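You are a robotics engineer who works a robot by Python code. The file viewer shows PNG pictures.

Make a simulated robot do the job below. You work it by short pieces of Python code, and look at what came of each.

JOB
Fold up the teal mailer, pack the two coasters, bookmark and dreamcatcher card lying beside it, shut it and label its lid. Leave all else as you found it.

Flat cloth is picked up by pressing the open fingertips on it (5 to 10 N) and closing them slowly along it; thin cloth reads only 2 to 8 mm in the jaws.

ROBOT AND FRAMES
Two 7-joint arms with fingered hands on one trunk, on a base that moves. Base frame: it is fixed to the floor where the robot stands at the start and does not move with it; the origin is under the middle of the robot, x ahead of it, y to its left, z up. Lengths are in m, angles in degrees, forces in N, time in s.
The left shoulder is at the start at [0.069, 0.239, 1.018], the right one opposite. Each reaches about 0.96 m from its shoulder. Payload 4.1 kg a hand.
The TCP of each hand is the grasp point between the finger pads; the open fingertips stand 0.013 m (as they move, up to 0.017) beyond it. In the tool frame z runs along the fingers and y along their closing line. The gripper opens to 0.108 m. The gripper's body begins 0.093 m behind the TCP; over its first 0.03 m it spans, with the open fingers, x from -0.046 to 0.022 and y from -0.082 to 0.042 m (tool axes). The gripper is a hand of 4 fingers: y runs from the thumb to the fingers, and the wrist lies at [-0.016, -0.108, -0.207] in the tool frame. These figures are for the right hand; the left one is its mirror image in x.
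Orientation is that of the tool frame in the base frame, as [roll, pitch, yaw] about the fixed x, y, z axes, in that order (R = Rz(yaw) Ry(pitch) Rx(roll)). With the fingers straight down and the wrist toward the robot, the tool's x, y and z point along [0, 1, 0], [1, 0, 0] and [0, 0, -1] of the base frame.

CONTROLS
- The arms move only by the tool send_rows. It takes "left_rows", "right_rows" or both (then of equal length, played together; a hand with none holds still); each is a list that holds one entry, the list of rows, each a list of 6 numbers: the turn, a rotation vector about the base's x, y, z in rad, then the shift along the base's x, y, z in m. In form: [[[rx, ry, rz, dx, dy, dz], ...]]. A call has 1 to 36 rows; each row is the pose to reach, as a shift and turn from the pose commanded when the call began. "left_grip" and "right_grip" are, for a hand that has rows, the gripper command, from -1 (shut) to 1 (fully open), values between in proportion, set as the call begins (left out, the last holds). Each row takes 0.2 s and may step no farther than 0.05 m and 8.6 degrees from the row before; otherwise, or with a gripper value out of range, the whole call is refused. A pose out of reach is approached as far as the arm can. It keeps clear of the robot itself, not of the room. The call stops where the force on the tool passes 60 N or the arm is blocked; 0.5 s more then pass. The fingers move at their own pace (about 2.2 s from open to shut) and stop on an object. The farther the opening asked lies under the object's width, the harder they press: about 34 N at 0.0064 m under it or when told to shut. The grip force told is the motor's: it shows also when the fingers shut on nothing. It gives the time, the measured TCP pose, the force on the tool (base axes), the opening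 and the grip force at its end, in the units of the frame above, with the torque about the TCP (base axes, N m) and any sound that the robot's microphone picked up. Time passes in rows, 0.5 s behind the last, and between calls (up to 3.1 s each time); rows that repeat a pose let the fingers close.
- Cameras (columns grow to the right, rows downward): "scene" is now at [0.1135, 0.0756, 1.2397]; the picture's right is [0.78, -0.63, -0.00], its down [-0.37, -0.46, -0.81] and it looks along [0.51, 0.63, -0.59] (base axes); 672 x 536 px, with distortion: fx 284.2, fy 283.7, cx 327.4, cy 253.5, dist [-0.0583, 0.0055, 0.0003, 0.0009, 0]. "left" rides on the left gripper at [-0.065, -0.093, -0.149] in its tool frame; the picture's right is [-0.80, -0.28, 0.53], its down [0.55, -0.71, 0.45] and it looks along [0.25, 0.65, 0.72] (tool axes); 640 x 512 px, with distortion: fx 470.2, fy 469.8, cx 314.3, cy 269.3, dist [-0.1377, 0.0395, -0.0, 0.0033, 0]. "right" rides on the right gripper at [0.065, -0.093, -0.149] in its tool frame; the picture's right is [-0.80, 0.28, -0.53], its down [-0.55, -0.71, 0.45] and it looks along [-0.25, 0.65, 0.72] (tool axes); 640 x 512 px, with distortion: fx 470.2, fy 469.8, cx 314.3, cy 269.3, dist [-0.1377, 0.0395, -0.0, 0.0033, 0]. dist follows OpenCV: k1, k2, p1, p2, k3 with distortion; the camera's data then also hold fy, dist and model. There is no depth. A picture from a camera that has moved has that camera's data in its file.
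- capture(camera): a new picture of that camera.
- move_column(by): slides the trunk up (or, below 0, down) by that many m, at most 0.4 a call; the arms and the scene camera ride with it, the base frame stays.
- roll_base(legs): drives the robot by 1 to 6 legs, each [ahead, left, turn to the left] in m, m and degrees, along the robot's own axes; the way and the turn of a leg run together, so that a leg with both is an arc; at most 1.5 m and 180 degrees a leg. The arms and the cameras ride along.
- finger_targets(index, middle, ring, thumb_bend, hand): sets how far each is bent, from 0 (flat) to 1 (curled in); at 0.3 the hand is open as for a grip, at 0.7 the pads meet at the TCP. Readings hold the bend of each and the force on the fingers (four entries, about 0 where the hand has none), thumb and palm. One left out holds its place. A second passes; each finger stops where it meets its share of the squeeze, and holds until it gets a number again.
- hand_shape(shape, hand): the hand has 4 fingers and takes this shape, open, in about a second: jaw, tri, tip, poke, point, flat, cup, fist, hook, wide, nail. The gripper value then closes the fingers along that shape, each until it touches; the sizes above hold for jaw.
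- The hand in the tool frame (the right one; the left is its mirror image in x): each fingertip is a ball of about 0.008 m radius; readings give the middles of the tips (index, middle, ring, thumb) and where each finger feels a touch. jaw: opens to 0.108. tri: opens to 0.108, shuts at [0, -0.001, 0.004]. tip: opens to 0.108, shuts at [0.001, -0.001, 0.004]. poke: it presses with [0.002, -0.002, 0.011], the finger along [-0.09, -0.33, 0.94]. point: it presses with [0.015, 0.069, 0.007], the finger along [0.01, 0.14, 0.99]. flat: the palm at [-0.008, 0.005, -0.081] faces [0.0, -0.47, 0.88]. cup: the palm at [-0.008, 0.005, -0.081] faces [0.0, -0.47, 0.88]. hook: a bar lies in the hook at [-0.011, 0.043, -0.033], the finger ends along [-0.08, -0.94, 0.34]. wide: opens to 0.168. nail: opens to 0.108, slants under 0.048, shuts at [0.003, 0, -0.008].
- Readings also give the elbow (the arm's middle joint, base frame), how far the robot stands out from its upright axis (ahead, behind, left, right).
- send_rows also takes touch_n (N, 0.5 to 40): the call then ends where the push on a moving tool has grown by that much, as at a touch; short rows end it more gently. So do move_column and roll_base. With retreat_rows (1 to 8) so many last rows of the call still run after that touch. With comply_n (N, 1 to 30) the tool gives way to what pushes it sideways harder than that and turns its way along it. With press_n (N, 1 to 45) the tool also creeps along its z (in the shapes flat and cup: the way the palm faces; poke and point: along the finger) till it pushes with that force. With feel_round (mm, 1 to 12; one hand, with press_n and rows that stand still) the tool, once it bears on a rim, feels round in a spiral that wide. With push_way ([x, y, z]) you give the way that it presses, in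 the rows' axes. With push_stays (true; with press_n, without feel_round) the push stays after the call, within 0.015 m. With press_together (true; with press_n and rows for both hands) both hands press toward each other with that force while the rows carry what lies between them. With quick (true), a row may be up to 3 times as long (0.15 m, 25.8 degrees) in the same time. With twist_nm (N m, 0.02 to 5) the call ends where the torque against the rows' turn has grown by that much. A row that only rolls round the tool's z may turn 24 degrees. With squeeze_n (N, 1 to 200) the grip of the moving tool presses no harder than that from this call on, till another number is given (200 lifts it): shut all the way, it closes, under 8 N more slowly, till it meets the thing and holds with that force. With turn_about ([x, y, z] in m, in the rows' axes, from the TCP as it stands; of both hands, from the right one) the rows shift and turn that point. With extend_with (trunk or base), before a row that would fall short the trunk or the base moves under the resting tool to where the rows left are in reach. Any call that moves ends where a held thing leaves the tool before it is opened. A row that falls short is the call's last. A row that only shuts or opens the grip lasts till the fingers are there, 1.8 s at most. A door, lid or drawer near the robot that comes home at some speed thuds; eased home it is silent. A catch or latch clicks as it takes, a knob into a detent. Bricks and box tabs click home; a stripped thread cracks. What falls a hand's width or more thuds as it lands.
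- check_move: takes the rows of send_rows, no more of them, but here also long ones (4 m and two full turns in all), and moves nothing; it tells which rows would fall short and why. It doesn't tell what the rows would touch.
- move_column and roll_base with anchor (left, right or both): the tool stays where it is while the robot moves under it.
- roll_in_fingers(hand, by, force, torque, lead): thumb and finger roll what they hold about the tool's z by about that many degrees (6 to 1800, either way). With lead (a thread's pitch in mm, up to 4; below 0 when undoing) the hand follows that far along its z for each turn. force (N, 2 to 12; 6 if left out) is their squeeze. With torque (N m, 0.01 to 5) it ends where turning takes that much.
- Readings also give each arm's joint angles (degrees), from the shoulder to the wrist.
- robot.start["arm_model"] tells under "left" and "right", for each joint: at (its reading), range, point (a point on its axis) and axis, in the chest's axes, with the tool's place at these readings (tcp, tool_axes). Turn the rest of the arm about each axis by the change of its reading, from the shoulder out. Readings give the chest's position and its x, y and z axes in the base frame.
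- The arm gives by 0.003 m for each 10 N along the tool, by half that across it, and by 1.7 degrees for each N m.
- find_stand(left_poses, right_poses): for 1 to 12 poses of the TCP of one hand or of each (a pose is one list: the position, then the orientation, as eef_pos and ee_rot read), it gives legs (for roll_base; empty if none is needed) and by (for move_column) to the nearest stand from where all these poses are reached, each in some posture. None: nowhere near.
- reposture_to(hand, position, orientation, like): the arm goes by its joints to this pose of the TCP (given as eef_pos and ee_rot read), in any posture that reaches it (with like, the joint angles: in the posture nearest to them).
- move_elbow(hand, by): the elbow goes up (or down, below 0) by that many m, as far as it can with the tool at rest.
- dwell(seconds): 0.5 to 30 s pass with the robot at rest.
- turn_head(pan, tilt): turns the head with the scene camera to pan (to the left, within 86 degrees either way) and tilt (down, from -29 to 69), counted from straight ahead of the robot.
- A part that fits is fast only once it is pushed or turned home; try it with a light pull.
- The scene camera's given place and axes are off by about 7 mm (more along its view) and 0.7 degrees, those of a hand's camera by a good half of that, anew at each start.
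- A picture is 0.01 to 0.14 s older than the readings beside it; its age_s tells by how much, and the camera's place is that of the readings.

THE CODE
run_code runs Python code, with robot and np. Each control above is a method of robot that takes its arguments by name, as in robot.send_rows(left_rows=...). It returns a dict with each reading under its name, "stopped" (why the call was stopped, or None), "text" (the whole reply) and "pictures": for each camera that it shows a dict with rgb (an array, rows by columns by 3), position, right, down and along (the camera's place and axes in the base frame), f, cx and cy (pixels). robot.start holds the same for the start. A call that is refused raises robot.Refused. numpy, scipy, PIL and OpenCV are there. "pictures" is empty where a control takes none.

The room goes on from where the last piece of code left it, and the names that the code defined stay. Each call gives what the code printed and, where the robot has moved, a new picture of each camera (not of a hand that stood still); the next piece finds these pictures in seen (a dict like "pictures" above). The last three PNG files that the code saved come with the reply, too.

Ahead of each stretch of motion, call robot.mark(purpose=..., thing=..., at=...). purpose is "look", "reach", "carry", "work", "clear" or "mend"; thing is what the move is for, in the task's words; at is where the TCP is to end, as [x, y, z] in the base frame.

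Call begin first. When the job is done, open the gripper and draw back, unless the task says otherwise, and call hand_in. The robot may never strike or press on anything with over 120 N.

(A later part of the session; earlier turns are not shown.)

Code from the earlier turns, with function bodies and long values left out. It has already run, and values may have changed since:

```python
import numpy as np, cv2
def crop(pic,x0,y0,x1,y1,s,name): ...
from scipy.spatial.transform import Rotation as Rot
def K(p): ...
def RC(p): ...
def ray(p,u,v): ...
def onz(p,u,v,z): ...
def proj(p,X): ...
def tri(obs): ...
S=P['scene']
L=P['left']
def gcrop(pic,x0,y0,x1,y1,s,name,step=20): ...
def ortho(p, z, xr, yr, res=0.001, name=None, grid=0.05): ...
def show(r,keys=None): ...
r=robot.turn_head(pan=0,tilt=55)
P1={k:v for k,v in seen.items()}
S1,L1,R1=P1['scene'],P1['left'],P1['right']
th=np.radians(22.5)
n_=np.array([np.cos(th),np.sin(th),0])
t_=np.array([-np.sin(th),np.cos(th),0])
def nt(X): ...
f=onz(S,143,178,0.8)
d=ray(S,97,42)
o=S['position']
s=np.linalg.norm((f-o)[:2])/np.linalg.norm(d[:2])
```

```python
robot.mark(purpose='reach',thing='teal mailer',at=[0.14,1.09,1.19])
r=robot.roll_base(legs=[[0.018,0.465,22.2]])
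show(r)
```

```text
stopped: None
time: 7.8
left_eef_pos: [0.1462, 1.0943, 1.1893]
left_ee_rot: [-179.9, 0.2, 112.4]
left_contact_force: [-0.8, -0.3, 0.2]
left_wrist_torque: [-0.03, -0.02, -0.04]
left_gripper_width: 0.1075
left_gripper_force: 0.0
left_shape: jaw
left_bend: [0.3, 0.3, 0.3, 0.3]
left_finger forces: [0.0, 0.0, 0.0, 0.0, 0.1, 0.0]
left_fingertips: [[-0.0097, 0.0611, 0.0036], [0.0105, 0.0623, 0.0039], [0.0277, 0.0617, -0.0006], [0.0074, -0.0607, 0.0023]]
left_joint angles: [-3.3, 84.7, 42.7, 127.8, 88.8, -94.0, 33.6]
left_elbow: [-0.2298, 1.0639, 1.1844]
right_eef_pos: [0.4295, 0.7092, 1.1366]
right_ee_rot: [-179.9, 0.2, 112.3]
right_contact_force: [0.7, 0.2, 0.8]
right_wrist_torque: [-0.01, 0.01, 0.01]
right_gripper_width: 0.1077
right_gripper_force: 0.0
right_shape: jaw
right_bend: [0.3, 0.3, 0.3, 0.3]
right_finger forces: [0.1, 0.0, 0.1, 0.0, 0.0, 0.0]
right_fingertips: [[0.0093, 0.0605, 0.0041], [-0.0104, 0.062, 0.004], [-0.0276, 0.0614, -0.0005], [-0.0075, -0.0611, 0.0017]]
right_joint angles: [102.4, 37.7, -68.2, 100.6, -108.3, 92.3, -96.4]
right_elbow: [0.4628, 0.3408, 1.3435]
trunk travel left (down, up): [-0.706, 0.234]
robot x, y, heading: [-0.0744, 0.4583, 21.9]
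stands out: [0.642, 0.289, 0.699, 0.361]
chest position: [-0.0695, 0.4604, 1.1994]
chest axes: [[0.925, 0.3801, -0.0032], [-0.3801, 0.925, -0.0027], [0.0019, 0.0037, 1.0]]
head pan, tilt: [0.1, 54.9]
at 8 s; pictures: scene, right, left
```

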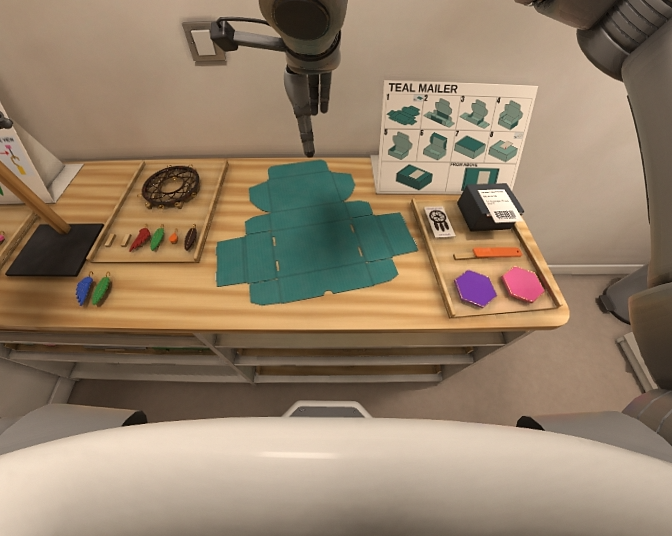

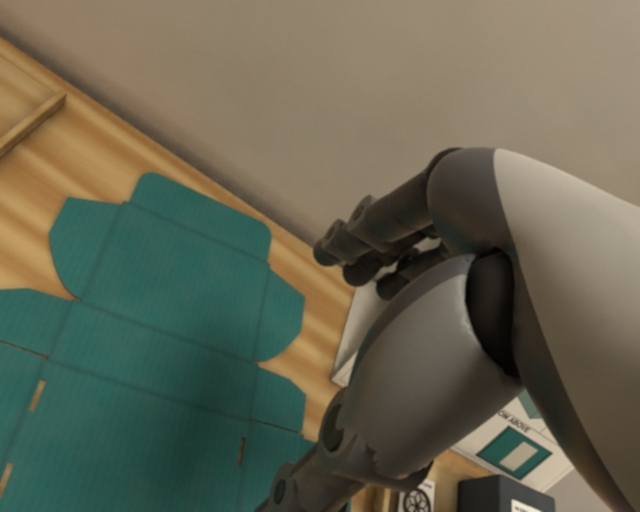

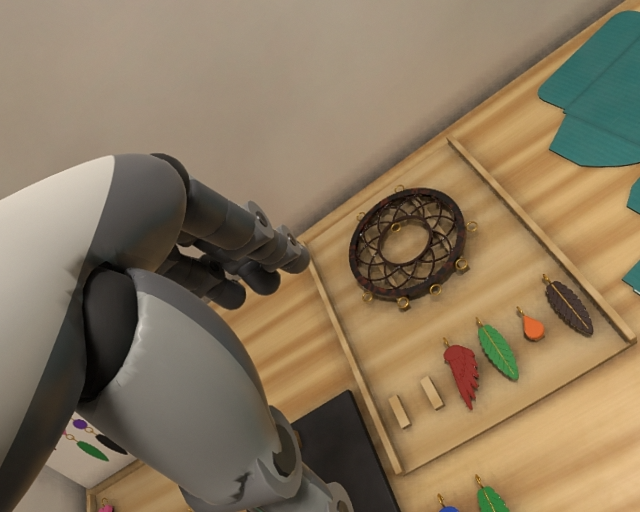

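```python
P2=dict(seen)
RW=Rot.from_euler('z',22.5,degrees=True).as_matrix()   # W -> base
def w2b(X): return np.asarray(X,float)@RW.T
def b2w(X): return np.asarray(X,float)@RW
def toW(p):
    q=dict(p)
    for k in ('position','right','down','along'): q[k]=b2w(p[k])
    return q
S2,R2,L2=[toW(P2[k]) for k in ('scene','right','left')]
ortho(S2,0.80,(0.40,1.12),(-0.2,0.9),0.0008,'a.png')
ortho(R2,0.80,(0.55,1.12),(0.15,0.85),0.0006,'b.png');
gcrop(S2,200,150,430,320,6,'c.png',10)
```

```text
at 8 s; pictures: a.png, b.png, c.png
```

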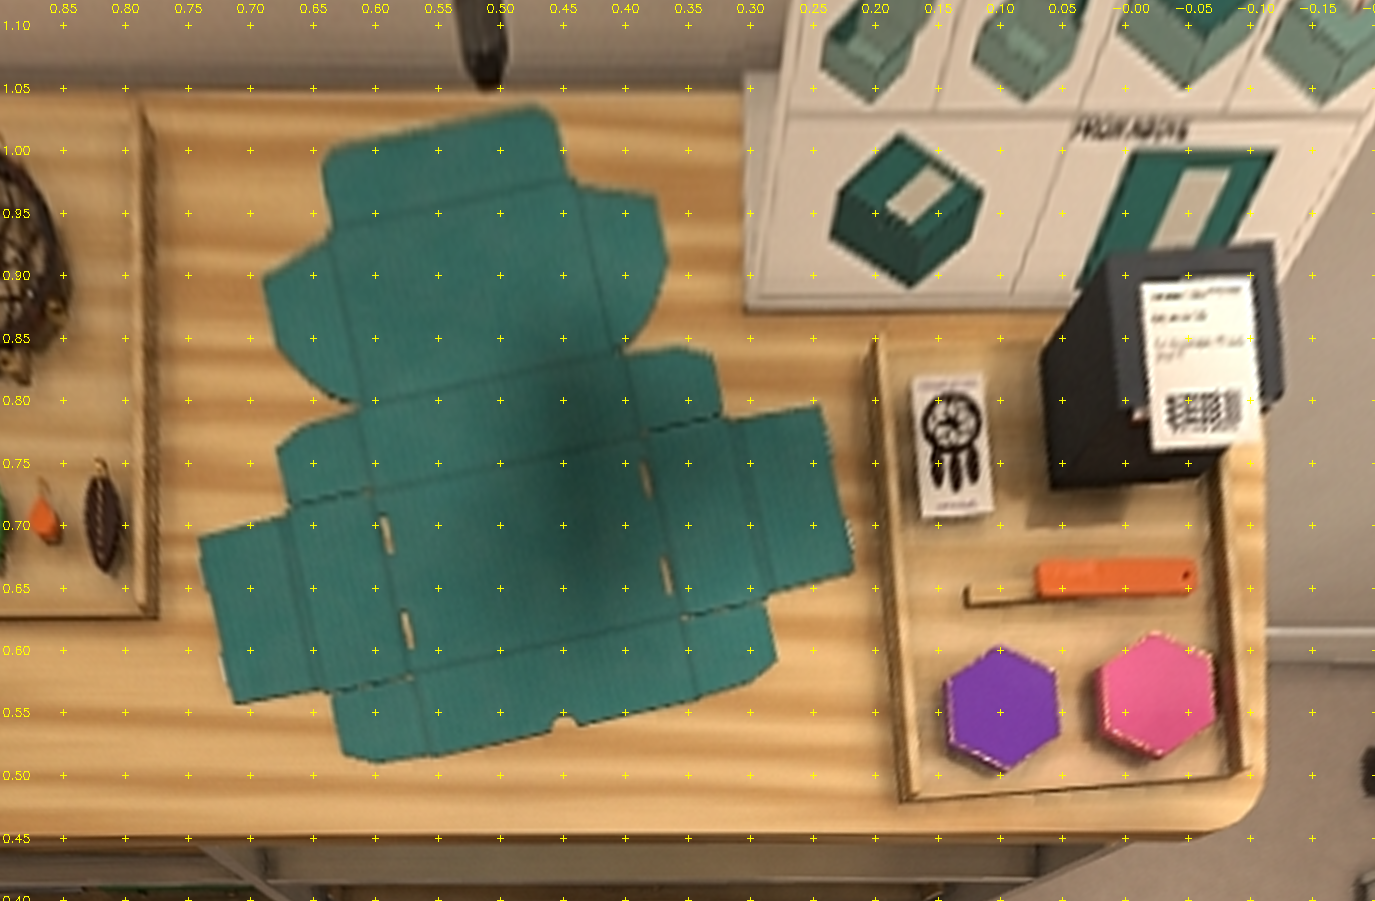

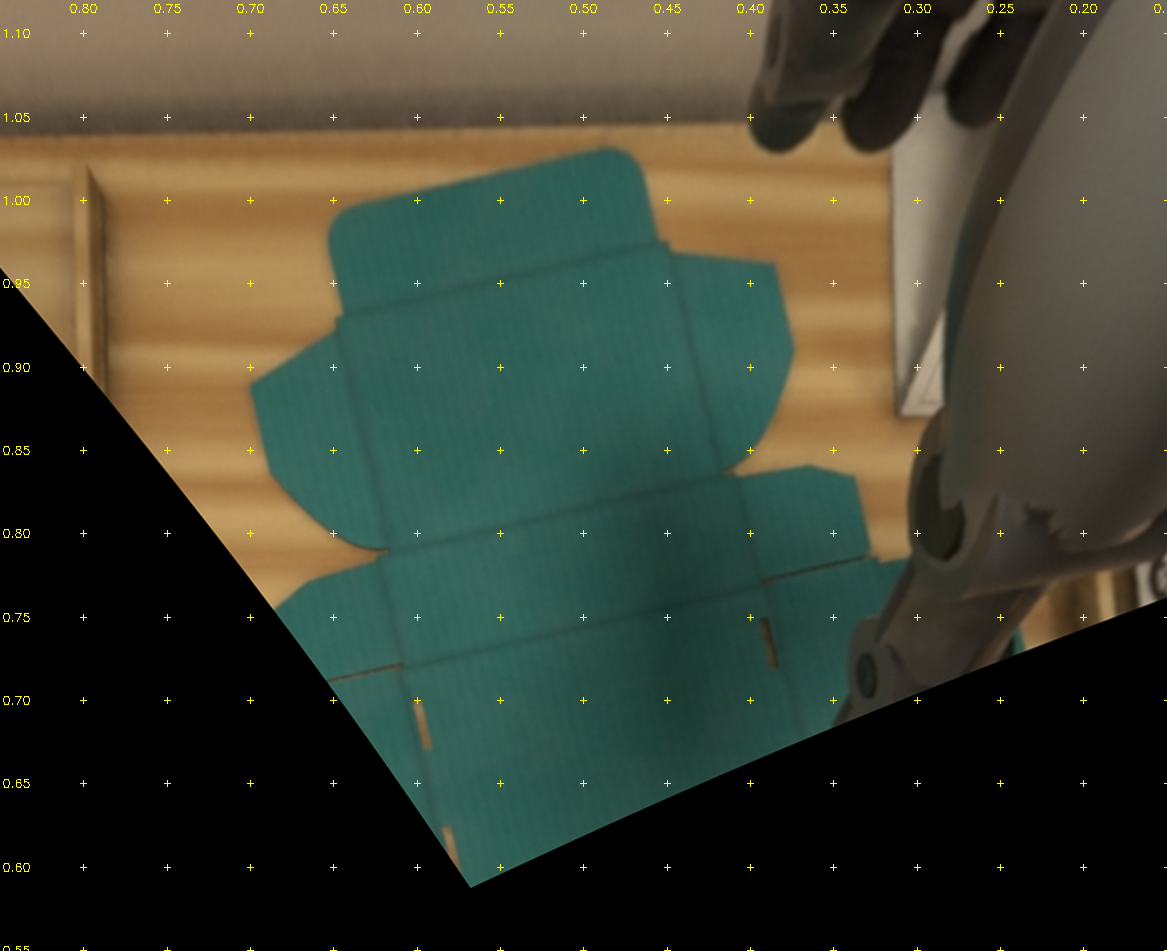

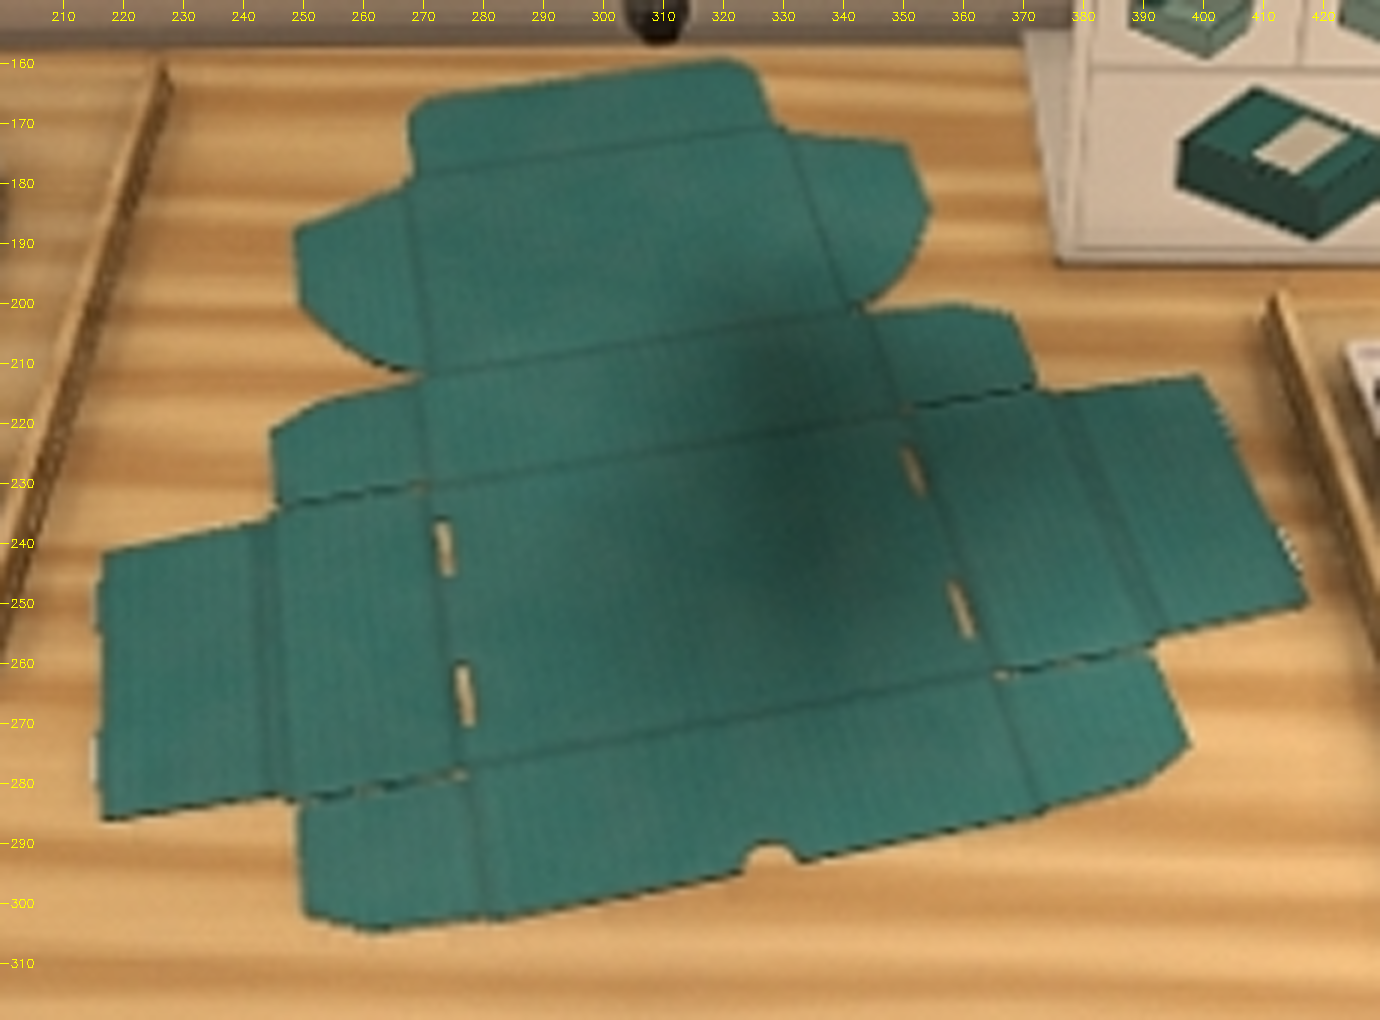

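```python
gcrop(R2,0,150,380,512,3,'a.png',20)
gcrop(L1,230,230,640,512,3.2,'b.png',20)
gcrop(L2,420,0,640,370,3,'c.png',20)
```

```text
at 8 s; pictures: a.png, b.png, c.png
```

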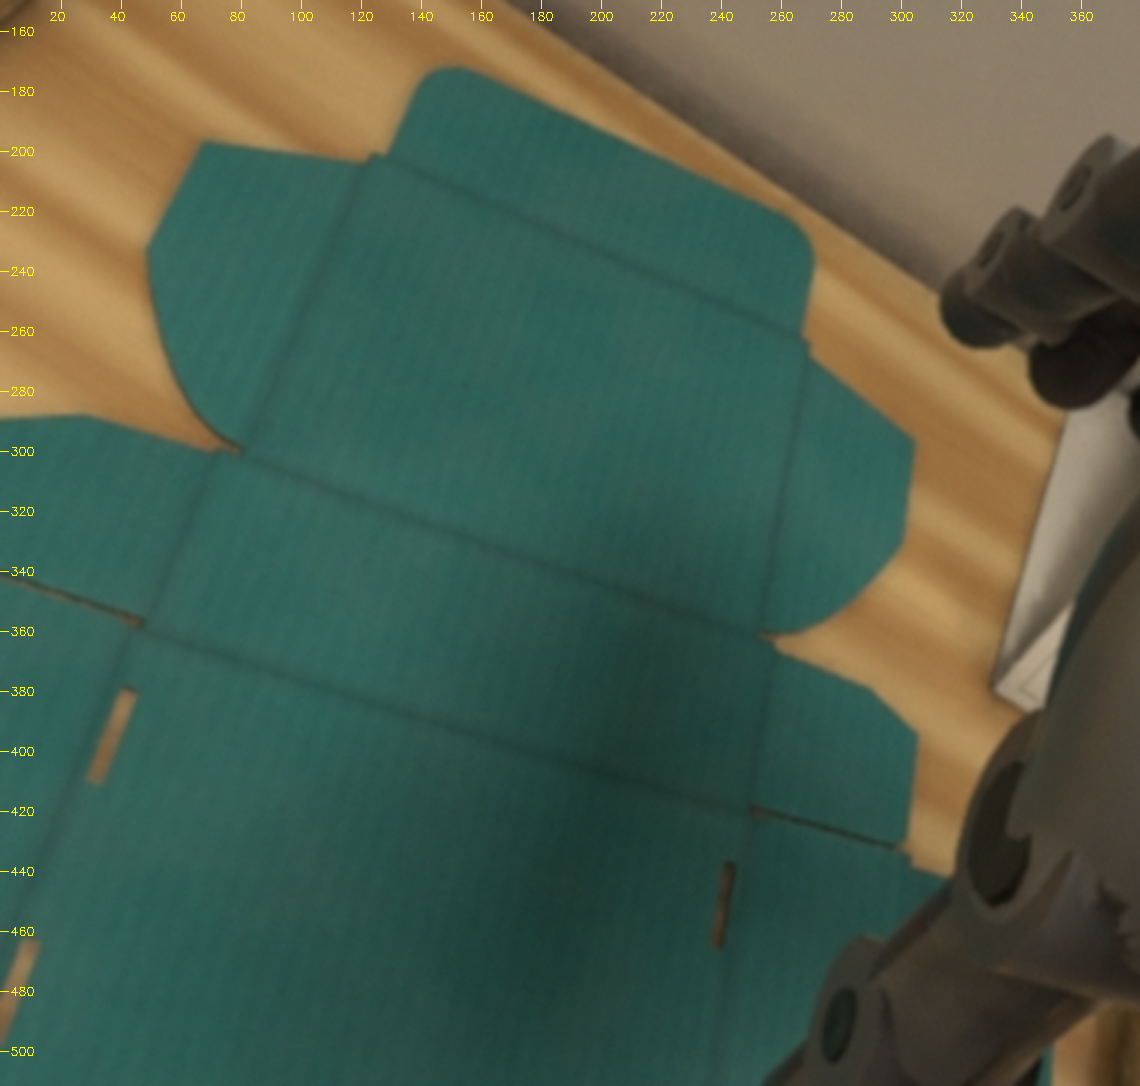

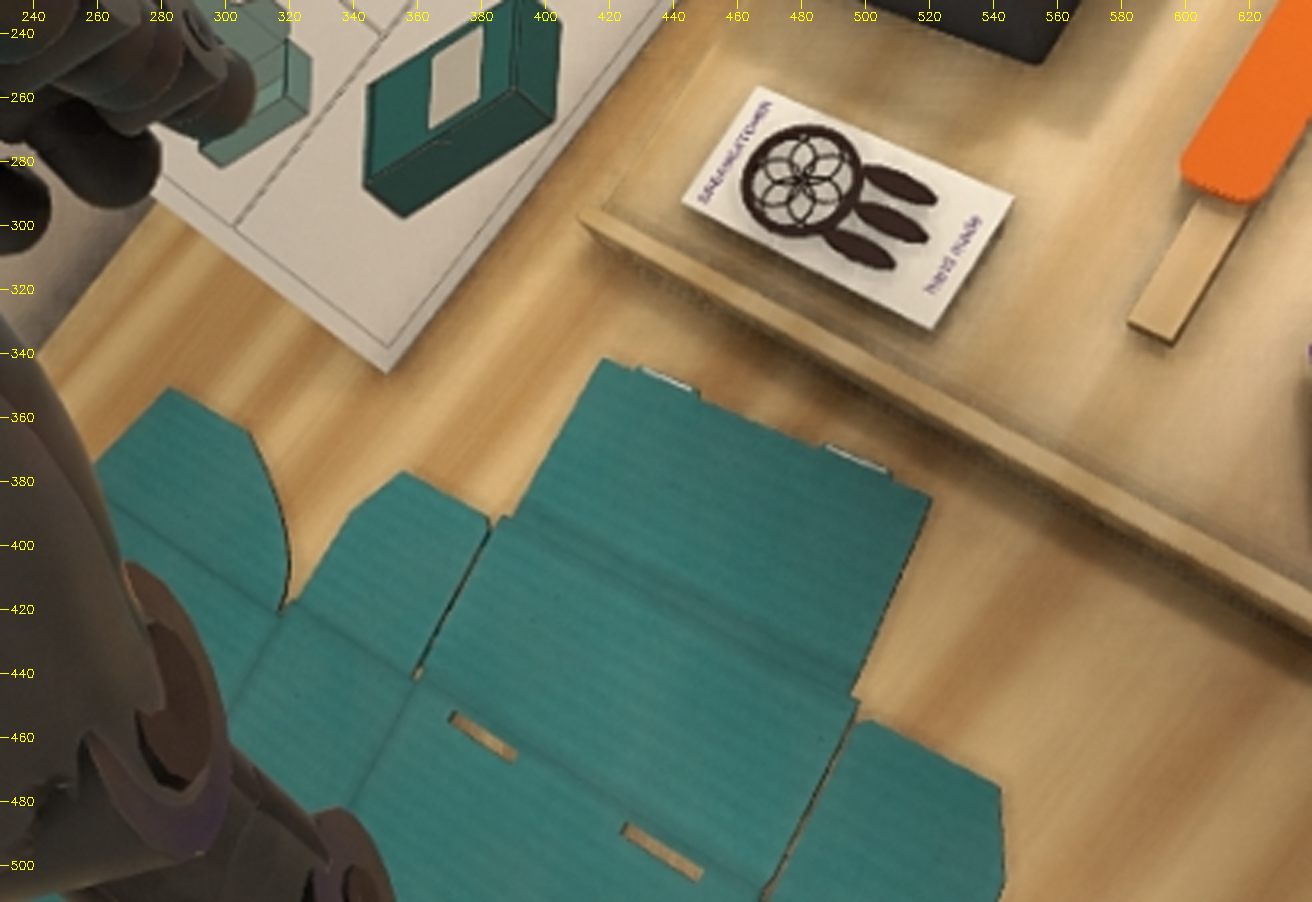

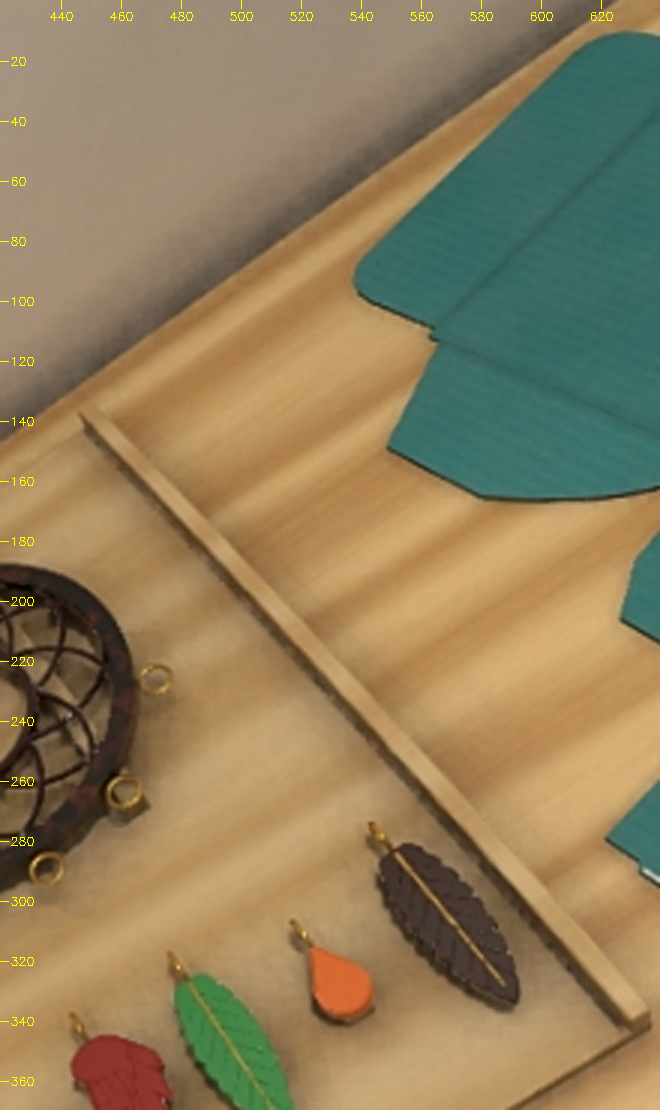

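```python
from scipy.optimize import least_squares
def cv_(d,x0,y0,s): return {k:(x0+v[0]/s-.5,y0+v[1]/s-.5) for k,v in d.items()}
S0w,L0w,S1w,L1w=toW(S),toW(L),toW(S1),toW(L1)
OBS=[('right',R2,cv_(dict(dLf=(203,142),dLn=(146,250),dRf=(915,440),dRn=(903,545),eRB=(918,733),sLB=(111,737),sRB=(724,905),sheet=(991,690)),0,150,3)),
('left',L1w,cv_(dict(dRf=(168,387),dRn=(249,430),eRB=(404,471),iRB=(602,358),iRF=(932,497),eRF=(1001,787),sRB=(483,737),sRF=(662,852),sheet=(387,373),cTL=(682,201),cTR=(757,86),cBR=(1015,198),cBL=(932,329)),230,230,3.2)),
('left',L2,cv_(dict(dLf=(388,447),dLn=(481,496),eLB=(620,619),iLB=(607,838)),420,0,3)),
('left',L0w,cv_(dict(eRB=(164,537),iRB=(391,392),iRF=(772,535),eRF=(848,898),sRF=(424,990),cTL=(483,200),cTR=(577,65),cBR=(877,158),cBL=(772,322)),220,150,3)),
('scene',S2,cv_(dict(dLf=(293,229),dLn=(299,303),dRf=(906,144),dRn=(932,209),eRB=(1015,314),eLB=(270,430),iRB=(1200,375),iRF=(1309,603),iLB=(103,553),iLF=(103,820),eRF=(1192,744),eLF=(304,915),sRB=(915,470),sRF=(961,610),sLB=(444,547),sLF=(465,695),sheet=(1057,265)),200,150,6)),
('scene',S1w,cv_(dict(dRf=(394,548),dRn=(405,592),eRB=(448,650),iRB=(575,651),iRF=(623,781),eRF=(525,903),sRB=(362,774),sRF=(380,859),sLB=(18,933),sLF=(19,1032),sheet=(482,601),cTL=(655,598),cTR=(733,576),cBR=(762,684),cBL=(678,709)),0,60,4)),
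('scene',S0w,cv_(dict(dRf=(688,132),iRB=(760,262),iRF=(727,375),eRF=(586,408),iLB=(147,170),iLF=(44,252),eLF=(83,315),sRB=(553,253),sRF=(517,312),sLB=(289,210),sLF=(240,263),cTL=(855,263),cTR=(936,280),cBR=(903,375),cBL=(818,355),sheet=(725,201)),180,170,4))]
def corr(p,c):
    q=dict(p);M=RC(p); q['position']=np.array(p['position'])+M.T@c[:3]
    M2=Rot.from_rotvec(c[3:]).as_matrix().T@M
    q['right'],q['down'],q['along']=M2; return q
names=sorted({k for _,_,d in OBS for k in d})
free=[k for k in names if k[0]=='c' or k=='sheet']
cams=['scene','left','right']
X0={}
for k in names:
    for c,p,d in OBS:
        if k in d: X0[k]=onz(p,*d[k],0.8)
def unpack(x):
    C={c:x[6*i:6*i+6] for i,c in enumerate(cams)}; zb=x[18]; pts={};j=19
    for k in names:
        if k in free: pts[k]=x[j:j+3]; j+=3
        else: pts[k]=np.r_[x[j:j+2],zb]; j+=2
    return C,zb,pts
def res(x):
    C,zb,pts=unpack(x); out=[]
    for c,p,d in OBS:
        q=corr(p,C[c]); ks=list(d); out+=list(((proj(q,[pts[k] for k in ks])-np.array([d[k] for k in ks]))/0.5).ravel())
    for c in cams:
        s=1 if c=='scene' else .55
        out+=list(C[c][:3]/(np.array([.004,.004,.006])*s))+list(C[c][3:]/(np.radians(.45)*s))
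    return np.array(out)
x0=np.r_[np.zeros(18),0.8,np.concatenate([X0[k] if k in free else X0[k][:2] for k in names])]
sol=least_squares(res,x0,loss='soft_l1',x_scale=0.01)
CAL,zb,PT=unpack(sol.x)
print('zb',zb,'rms',np.sqrt(np.mean(res(sol.x)**2))*.5)
for c in cams: print(c,CAL[c][:3]*1000,np.degrees(CAL[c][3:]))
for k in names: print(k,PT[k])
cov=np.linalg.inv(sol.jac.T@sol.jac); print(np.sqrt(np.diag(cov))[:21])
# fingertip check
def toolR(r,h): return RW.T@Rot.from_euler('xyz',r[h+'_ee_rot'],degrees=True).as_matrix()
def toolP(r,h): return b2w(r[h+'_eef_pos'])
def tipsW(r,h): return toolP(r,h)+np.array(r[h+'_fingertips'])@toolR(r,h).T
print(proj(R2,tipsW(r,'right')),proj(corr(R2,CAL['right']),tipsW(r,'right')))
print(proj(L2,tipsW(r,'left')),proj(corr(L2,CAL['left']),tipsW(r,'left')))
gcrop(R2,290,200,430,320,8,'a.png',10)
gcrop(L2,190,200,330,320,8,'b.png',10)
```

```text
zb 0.7999949532128554 rms 0.3770068574789452
scene [-4.2802  4.787  -9.898 ] [-0.0654 -0.1601 -0.7243]
left [ 8.3675 -2.342   4.9918] [ 0.0121 -0.7686  0.3948]
right [-0.4457 -0.1802 -3.3727] [-0.0876  0.0136  0.2529]
cBL [0.6891 0.1743 0.8159]
cBR [0.6929 0.1196 0.8176]
cTL [0.7964 0.1844 0.8201]
cTR [0.8017 0.1295 0.8195]
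dLf [0.8883 0.7022 0.8   ]
dLn [0.8365 0.6905 0.8   ]
dRf [0.9612 0.3861 0.8   ]
dRn [0.9081 0.3732 0.8   ]
eLB [0.7522 0.6904 0.8   ]
eLF [0.5063 0.6315 0.8   ]
eRB [0.8326 0.3382 0.8   ]
eRF [0.5867 0.2822 0.8   ]
iLB [0.6799 0.7513 0.8   ]
iLF [0.5463 0.7194 0.8   ]
iRB [0.7932 0.2508 0.8   ]
iRF [0.659  0.2208 0.8   ]
sLB [0.6839 0.599  0.8   ]
sLF [0.6077 0.581  0.8   ]
sRB [0.7319 0.3899 0.8   ]
sRF [0.6547 0.373  0.8   ]
sheet [0.8681 0.3122 0.8009]
[0.002  0.0027 0.0022 0.0027 0.0022 0.0012 0.0015 0.0021 0.002  0.0017 0.0017 0.0018 0.002  0.0018 0.0019 0.0031 0.0034 0.0026 0.0024 0.0016 0.0017]
[[330.3185 252.653 ]
 [362.8344 272.829 ]
 [394.8639 288.6919]
 [278.2348 529.1233]] [[330.8151 252.4764]
 [362.9309 272.2063]
 [394.5648 287.7016]
 [281.3193 523.6361]]
[[304.759  247.7296]
 [271.8397 269.441 ]
 [239.8101 285.3232]
 [361.4771 525.7968]] [[292.8179 252.5397]
 [259.9525 274.8011]
 [227.6466 291.1526]
 [344.6772 541.0263]]
at 8 s; pictures: a.png, b.png
```

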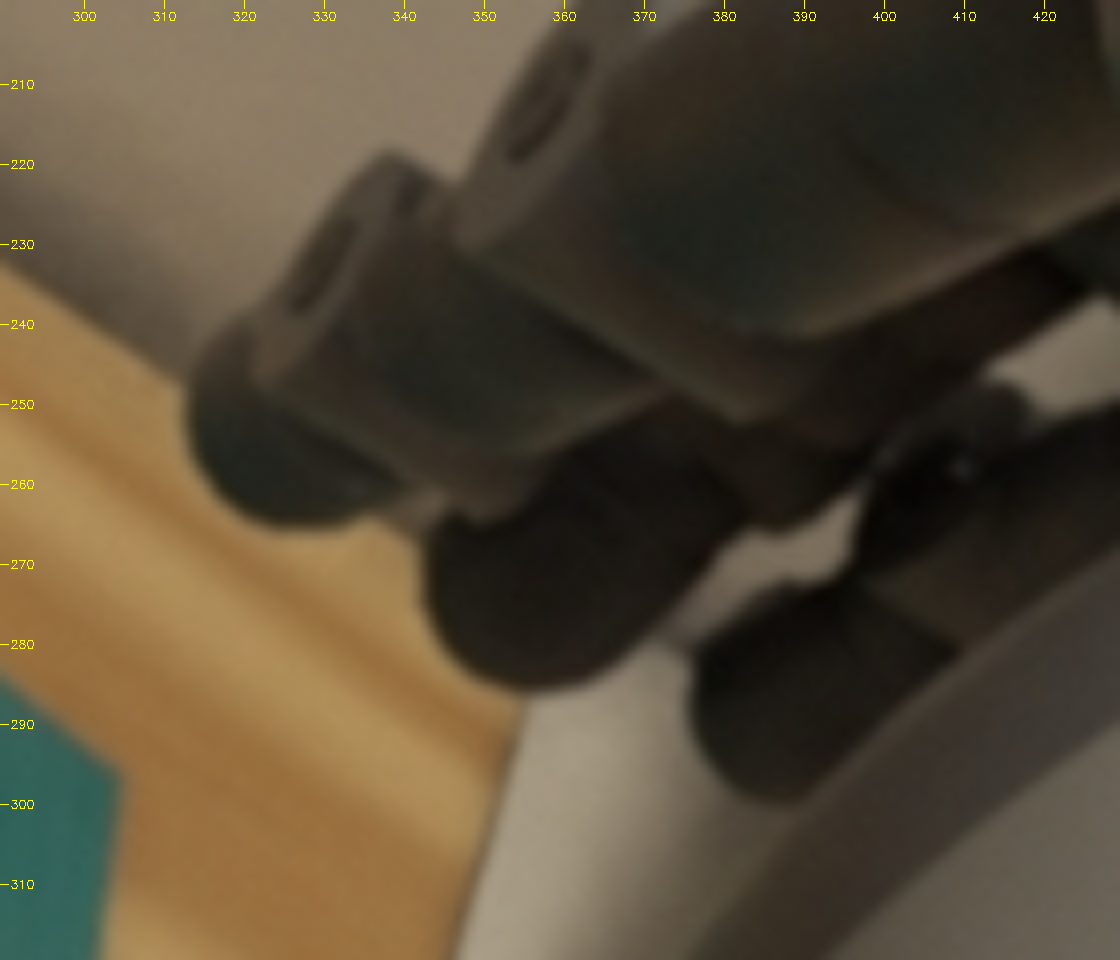

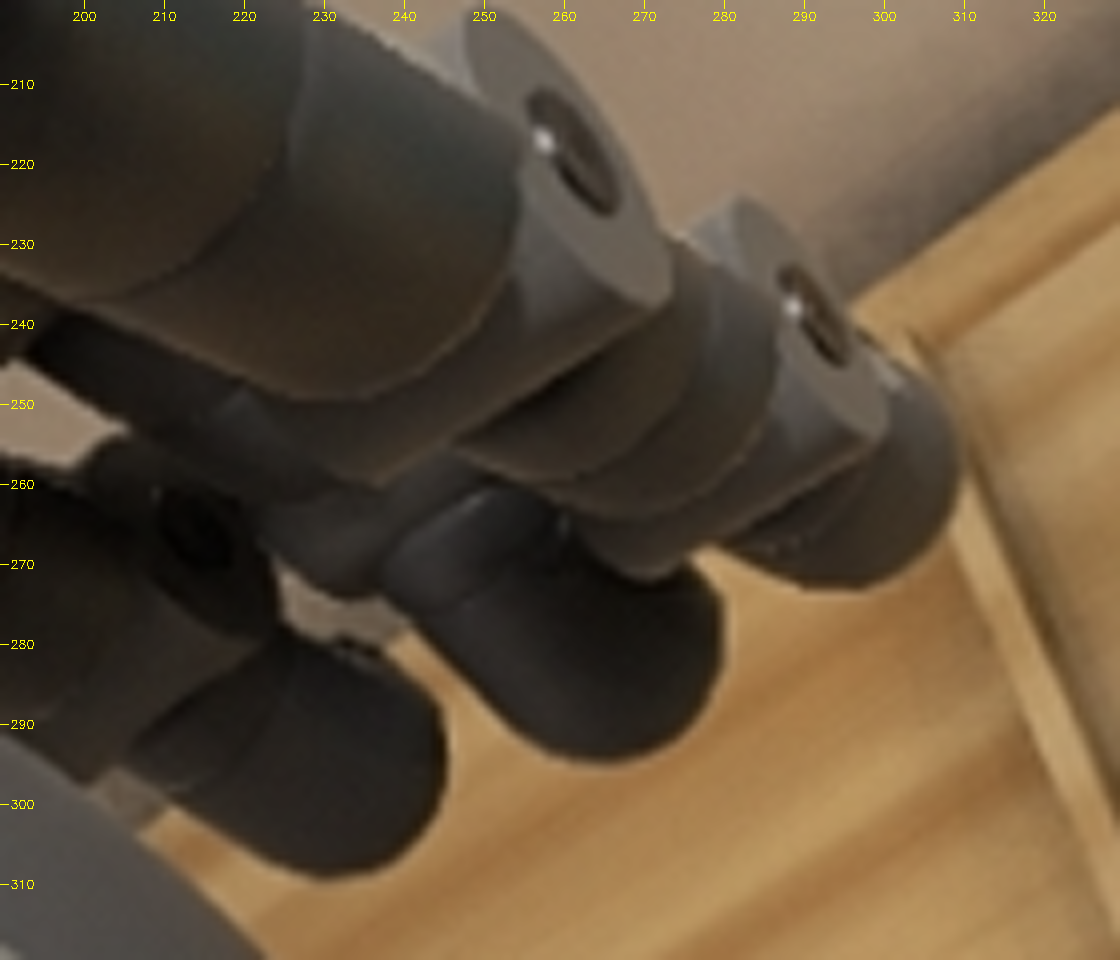

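```python
def cam(p,c): return corr(toW(p),CAL[c])
def inframe(p,o,yaw):
    Rz=Rot.from_euler('z',yaw,degrees=True).as_matrix(); q=dict(p)
    q['position']=(np.array(p['position'])-np.r_[o[0],o[1],0])@Rz
    for k in ('right','down','along'): q[k]=np.array(p[k])@Rz
    return q
Bo=np.array([0.6696,0.4857]);Byaw=12.7
ortho(inframe(corr(R2,CAL['right']),Bo,Byaw),0.80,(-0.1,0.37),(-0.28,0.22),0.0004,'a.png',0.02)
ortho(inframe(corr(L1w,CAL['left']),Bo,Byaw),0.80,(-0.16,0.26),(-0.30,-0.06),0.00035,'b.png',0.02)
ortho(inframe(corr(S2,CAL['scene']),Bo,Byaw),0.80,(-0.18,0.36),(-0.28,0.28),0.0005,'c.png',0.02);
```

```text
at 8 s; pictures: a.png, b.png, c.png
```

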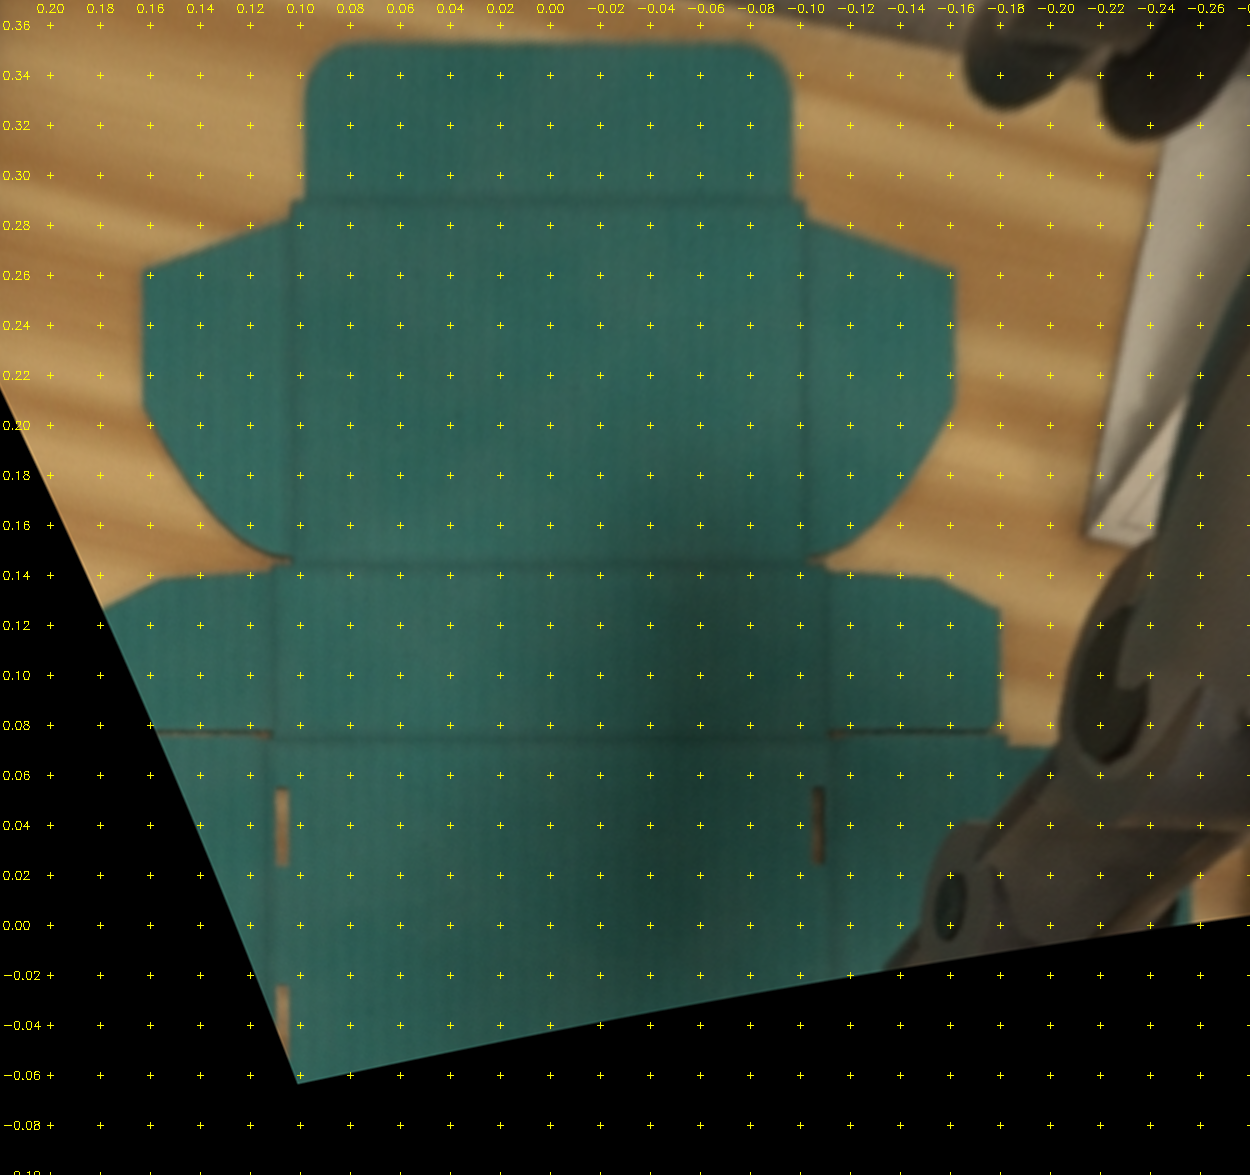

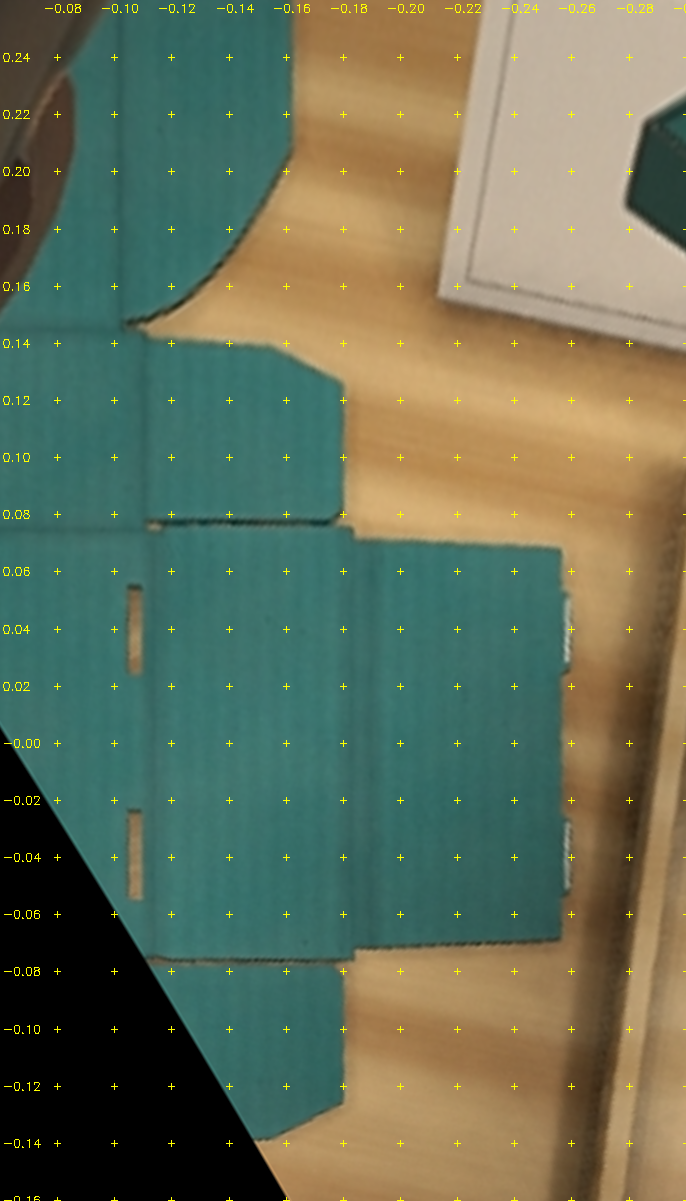

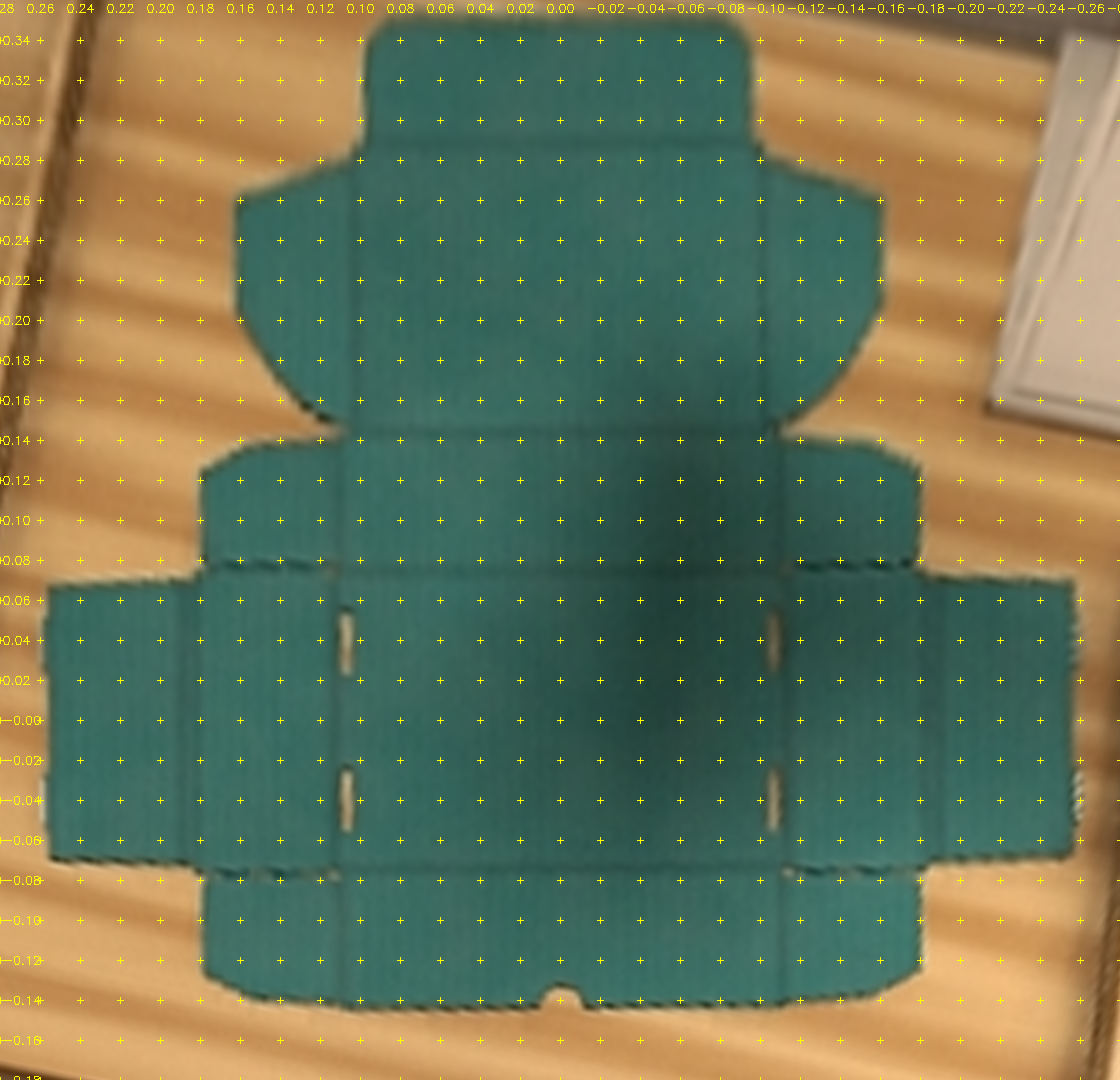

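```python
import time
from scipy.spatial.transform import Slerp
from scipy.interpolate import PchipInterpolator
ZT=0.7985
def Rz(a): return Rot.from_euler('z',a,degrees=True).as_matrix()
def Ry(a): return Rot.from_euler('y',a,degrees=True).as_matrix()
def Rx(a): return Rot.from_euler('x',a,degrees=True).as_matrix()
R0=np.array([[0,1,0],[1,0,0],[0,0,-1.]]).T
def ori(yaw,tilt=0,roll=0):
    # yaw: heading of tool y in W; tilt>0: tool z leans toward tool y heading; roll>0: tool z leans to the left of it
    return Rz(yaw)@Rx(roll)@Ry(-tilt)@R0
def B(x,y,z=0): return np.r_[Bo,ZT]+Rz(Byaw)@np.array([x,y,z])
def toB(X): return (np.asarray(X)-np.r_[Bo,ZT])@Rz(Byaw)
last=r
CMD={h:(toolP(r,h),toolR(r,h)) for h in ('left','right')}
def sync(h):
    CMD[h]=(toolP(last,h),toolR(last,h))
def ang(Ra,Rb): return np.degrees(Rot.from_matrix(Rb@Ra.T).magnitude())
def densify(start,wps,step,dstep,n=None,ease=True):
    Ps=[start[0]]+[np.asarray(w[0],float) for w in wps]; Rs=[start[1]]
    for w in wps: Rs.append(Rs[-1] if w[1] is None else w[1])
    d=[max(np.linalg.norm(Ps[i+1]-Ps[i])/(wps[i][2] if len(wps[i])>2 else step),ang(Rs[i],Rs[i+1])/dstep,1e-3) for i in range(len(wps))]
    s=np.r_[0,np.cumsum(d)]
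    m=int(np.ceil(s[-1]*(1.0)+(1.0 if ease and s[-1]>2 else 0)-1e-6)); m=max(m,1)
    if n is None: n=m
    if ease and n>3:
        w=np.ones(n); w[0]=w[-1]=0.5; t=np.cumsum(w)/w.sum()
    else: t=np.arange(1,n+1)/n
    t=np.clip(t*s[-1],0,s[-1])
    pos=PchipInterpolator(s,np.array(Ps))(t) if len(Ps)>2 else Ps[0]+np.outer(t/s[-1],Ps[1]-Ps[0])
    rot=Slerp(s,Rot.from_matrix(np.array(Rs)))(t).as_matrix()
    return list(zip(pos,rot))
def torows(h,poses):
    p0,R_=CMD[h]
    return [list(map(float,np.r_[w2b(Rot.from_matrix(R@R_.T).as_rotvec()),w2b(p-p0)])) for p,R in poses]
def plan(left=None,right=None,step=0.036,dstep=7.5,ease=True,hold=0):
    D={h:w for h,w in (('left',left),('right',right)) if w is not None}
    n=max(len(densify(CMD[h],w,step,dstep,None,ease)) for h,w in D.items())
    out={h:densify(CMD[h],w,step,dstep,n,ease) for h,w in D.items()}
    for h in out: out[h]+= [out[h][-1]]*hold
    return out
def brief(r,hs=('left','right')):
    print('t',r['time'],'stopped:',r['stopped'])
    for h in hs:
        R=toB(np.r_[Bo,ZT]+toolR(r,h).T).T
        print(h,'B',toB(toolP(r,h)),'F_B',(b2w(r[h+'_contact_force'])@Rz(Byaw)).round(1),'w',r[h+'_gripper_width'],'gf',r[h+'_gripper_force'],'ff',r[h+'_finger forces'],'err',((toolP(r,h)-CMD[h][0])*1000).round(1),round(ang(CMD[h][1],toolR(r,h)),1))
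        print('   tipsB',toB(tipsW(r,h)).round(4).tolist(),'q',r[h+'_joint angles'])
    known=set(robot.start.keys())
    for k,v in r.items():
        if k not in known: print('  *',k,v)
    for ln in r['text'].split('\n'):
        if ln.split(':')[0] not in r: print('  >',ln)
def run(pl,lg=None,rg=None,quiet=False,**kw):
    global last
    n=len(next(iter(pl.values())))
    for i in range(0,n,36):
        a={h+'_rows':[torows(h,ps[i:i+36])] for h,ps in pl.items()}
        if lg is not None: a['left_grip']=lg
        if rg is not None: a['right_grip']=rg
        last=robot.send_rows(**a,**kw)
        for h,ps in pl.items():
            if last['stopped'] or 'press_n' in kw or 'comply_n' in kw: sync(h)
            else: CMD[h]=ps[i:i+36][-1]
        if last['stopped']: break
    if not quiet: brief(last,tuple(pl))
    return last
def go(left=None,right=None,lg=None,rg=None,step=0.036,dstep=7.5,ease=True,hold=0,quiet=False,**kw):
    return run(plan(left,right,step,dstep,ease,hold),lg,rg,quiet,**kw)
def chk(left=None,right=None):
    pl=plan(left,right,0.05,8.5,False)
    a={}
    for h,ps in pl.items():
        k=max(1,int(np.ceil(len(ps)/35))); ps=ps[::-1][::k][::-1]
        a[h+'_rows']=[torows(h,ps)]
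    c=robot.check_move(**a); print(c['text'] if 'text' in c else c)
def mark(purpose,thing,at): robot.mark(purpose=purpose,thing=thing,at=[float(round(v,3)) for v in w2b(at)])
def gw(w): return float(np.clip(w/0.054-1,-1,1))
chk(left=[(B(0.02,0.07,0.10),ori(Byaw-90)),(B(0.02,0.07,0.012),None)],right=[(B(-0.135,-0.05,0.08),ori(Byaw,10)),(B(-0.135,-0.05,0.005),None)])
```

```text
every row is in reach
left fingertips at the last pose, as now bent (base frame): [[0.436, 0.717, 0.809], [0.452, 0.727, 0.809], [0.467, 0.737, 0.813], [0.379, 0.826, 0.811]]
right fingertips at the last pose, as now bent (base frame): [[0.395, 0.627, 0.812], [0.407, 0.612, 0.812], [0.417, 0.597, 0.816], [0.306, 0.545, 0.792]]
at 8 s; pictures: scene
```

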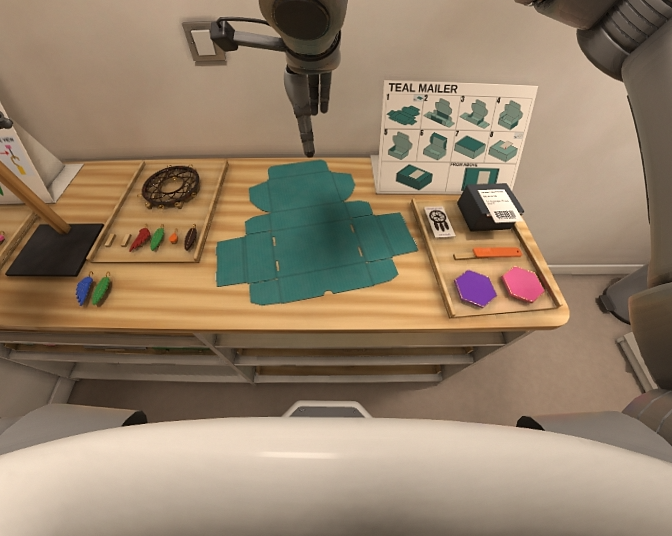

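```python
mark('reach','teal mailer: base and front wall',B(-0.135,-0.05,0.04))
last=robot.hand_shape(shape='nail',hand='right')
print(last['right_fingertips'],last['right_bend'])
go(left=[(B(0.02,0.20,0.22),ori(Byaw-50)),(B(0.02,0.07,0.045),ori(Byaw-90))],right=[(B(-0.135,-0.05,0.04),ori(Byaw,5))],lg=-0.8,rg=gw(0.025))
print(last['right_fingertips'],last['right_bend'],last['left_fingertips'],last['left_bend'])
```

```text
[[0.0012, 0.0586, 0.0035], [-0.0099, -0.0031, -0.0461], [-0.0263, -0.007, -0.0558], [-0.0075, -0.0611, 0.0017]] [0.31, 0.9, 0.93, 0.31]
t 13.3 stopped: None
left B [0.018  0.0691 0.0478] F_B [0.1 0.4 0.5] w 0.0098 gf 0.0 ff [0.0, 0.0, 0.0, 0.1, 0.0, 0.0] err [-1.8 -1.3  2.8] 0.2
   tipsB [[0.009, 0.0568, 0.0436], [0.0285, 0.0562, 0.0439], [0.0451, 0.0552, 0.0484], [0.0176, 0.0836, 0.0432]] q [42.2, 48.6, -49.7, 115.8, 72.5, -61.9, -14.0]
right B [-0.1354 -0.0519  0.0411] F_B [0.7 0.1 0. ] w 0.0261 gf 0.1 ff [0.0, 0.0, 0.0, 0.0, 0.0, 0.0] err [ 0.1 -2.   1.1] 0.3
   tipsB [[-0.1155, -0.05, 0.0512], [-0.1424, -0.0615, 0.0913], [-0.1485, -0.0794, 0.0998], [-0.1562, -0.052, 0.0485]] q [75.8, 39.1, -91.4, 132.5, -151.8, 86.3, -76.1]
  * left joints allow a turn about the tool's z of [180.0, -100.0]
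  * right joints allow a turn about the tool's z of [340.0, -160.0]
[[0.0019, 0.0206, -0.0084], [-0.0096, -0.0029, -0.0506], [-0.0275, -0.0083, -0.0596], [-0.0001, -0.0202, -0.0091]] [0.7, 0.93, 0.95, 0.3] [[-0.009, 0.0123, 0.0043], [0.0105, 0.0129, 0.0039], [0.0271, 0.0139, -0.0006], [-0.0004, -0.0145, 0.0046]] [0.66, 0.66, 0.66, 0.67]
at 13 s; pictures: scene, right, left
```

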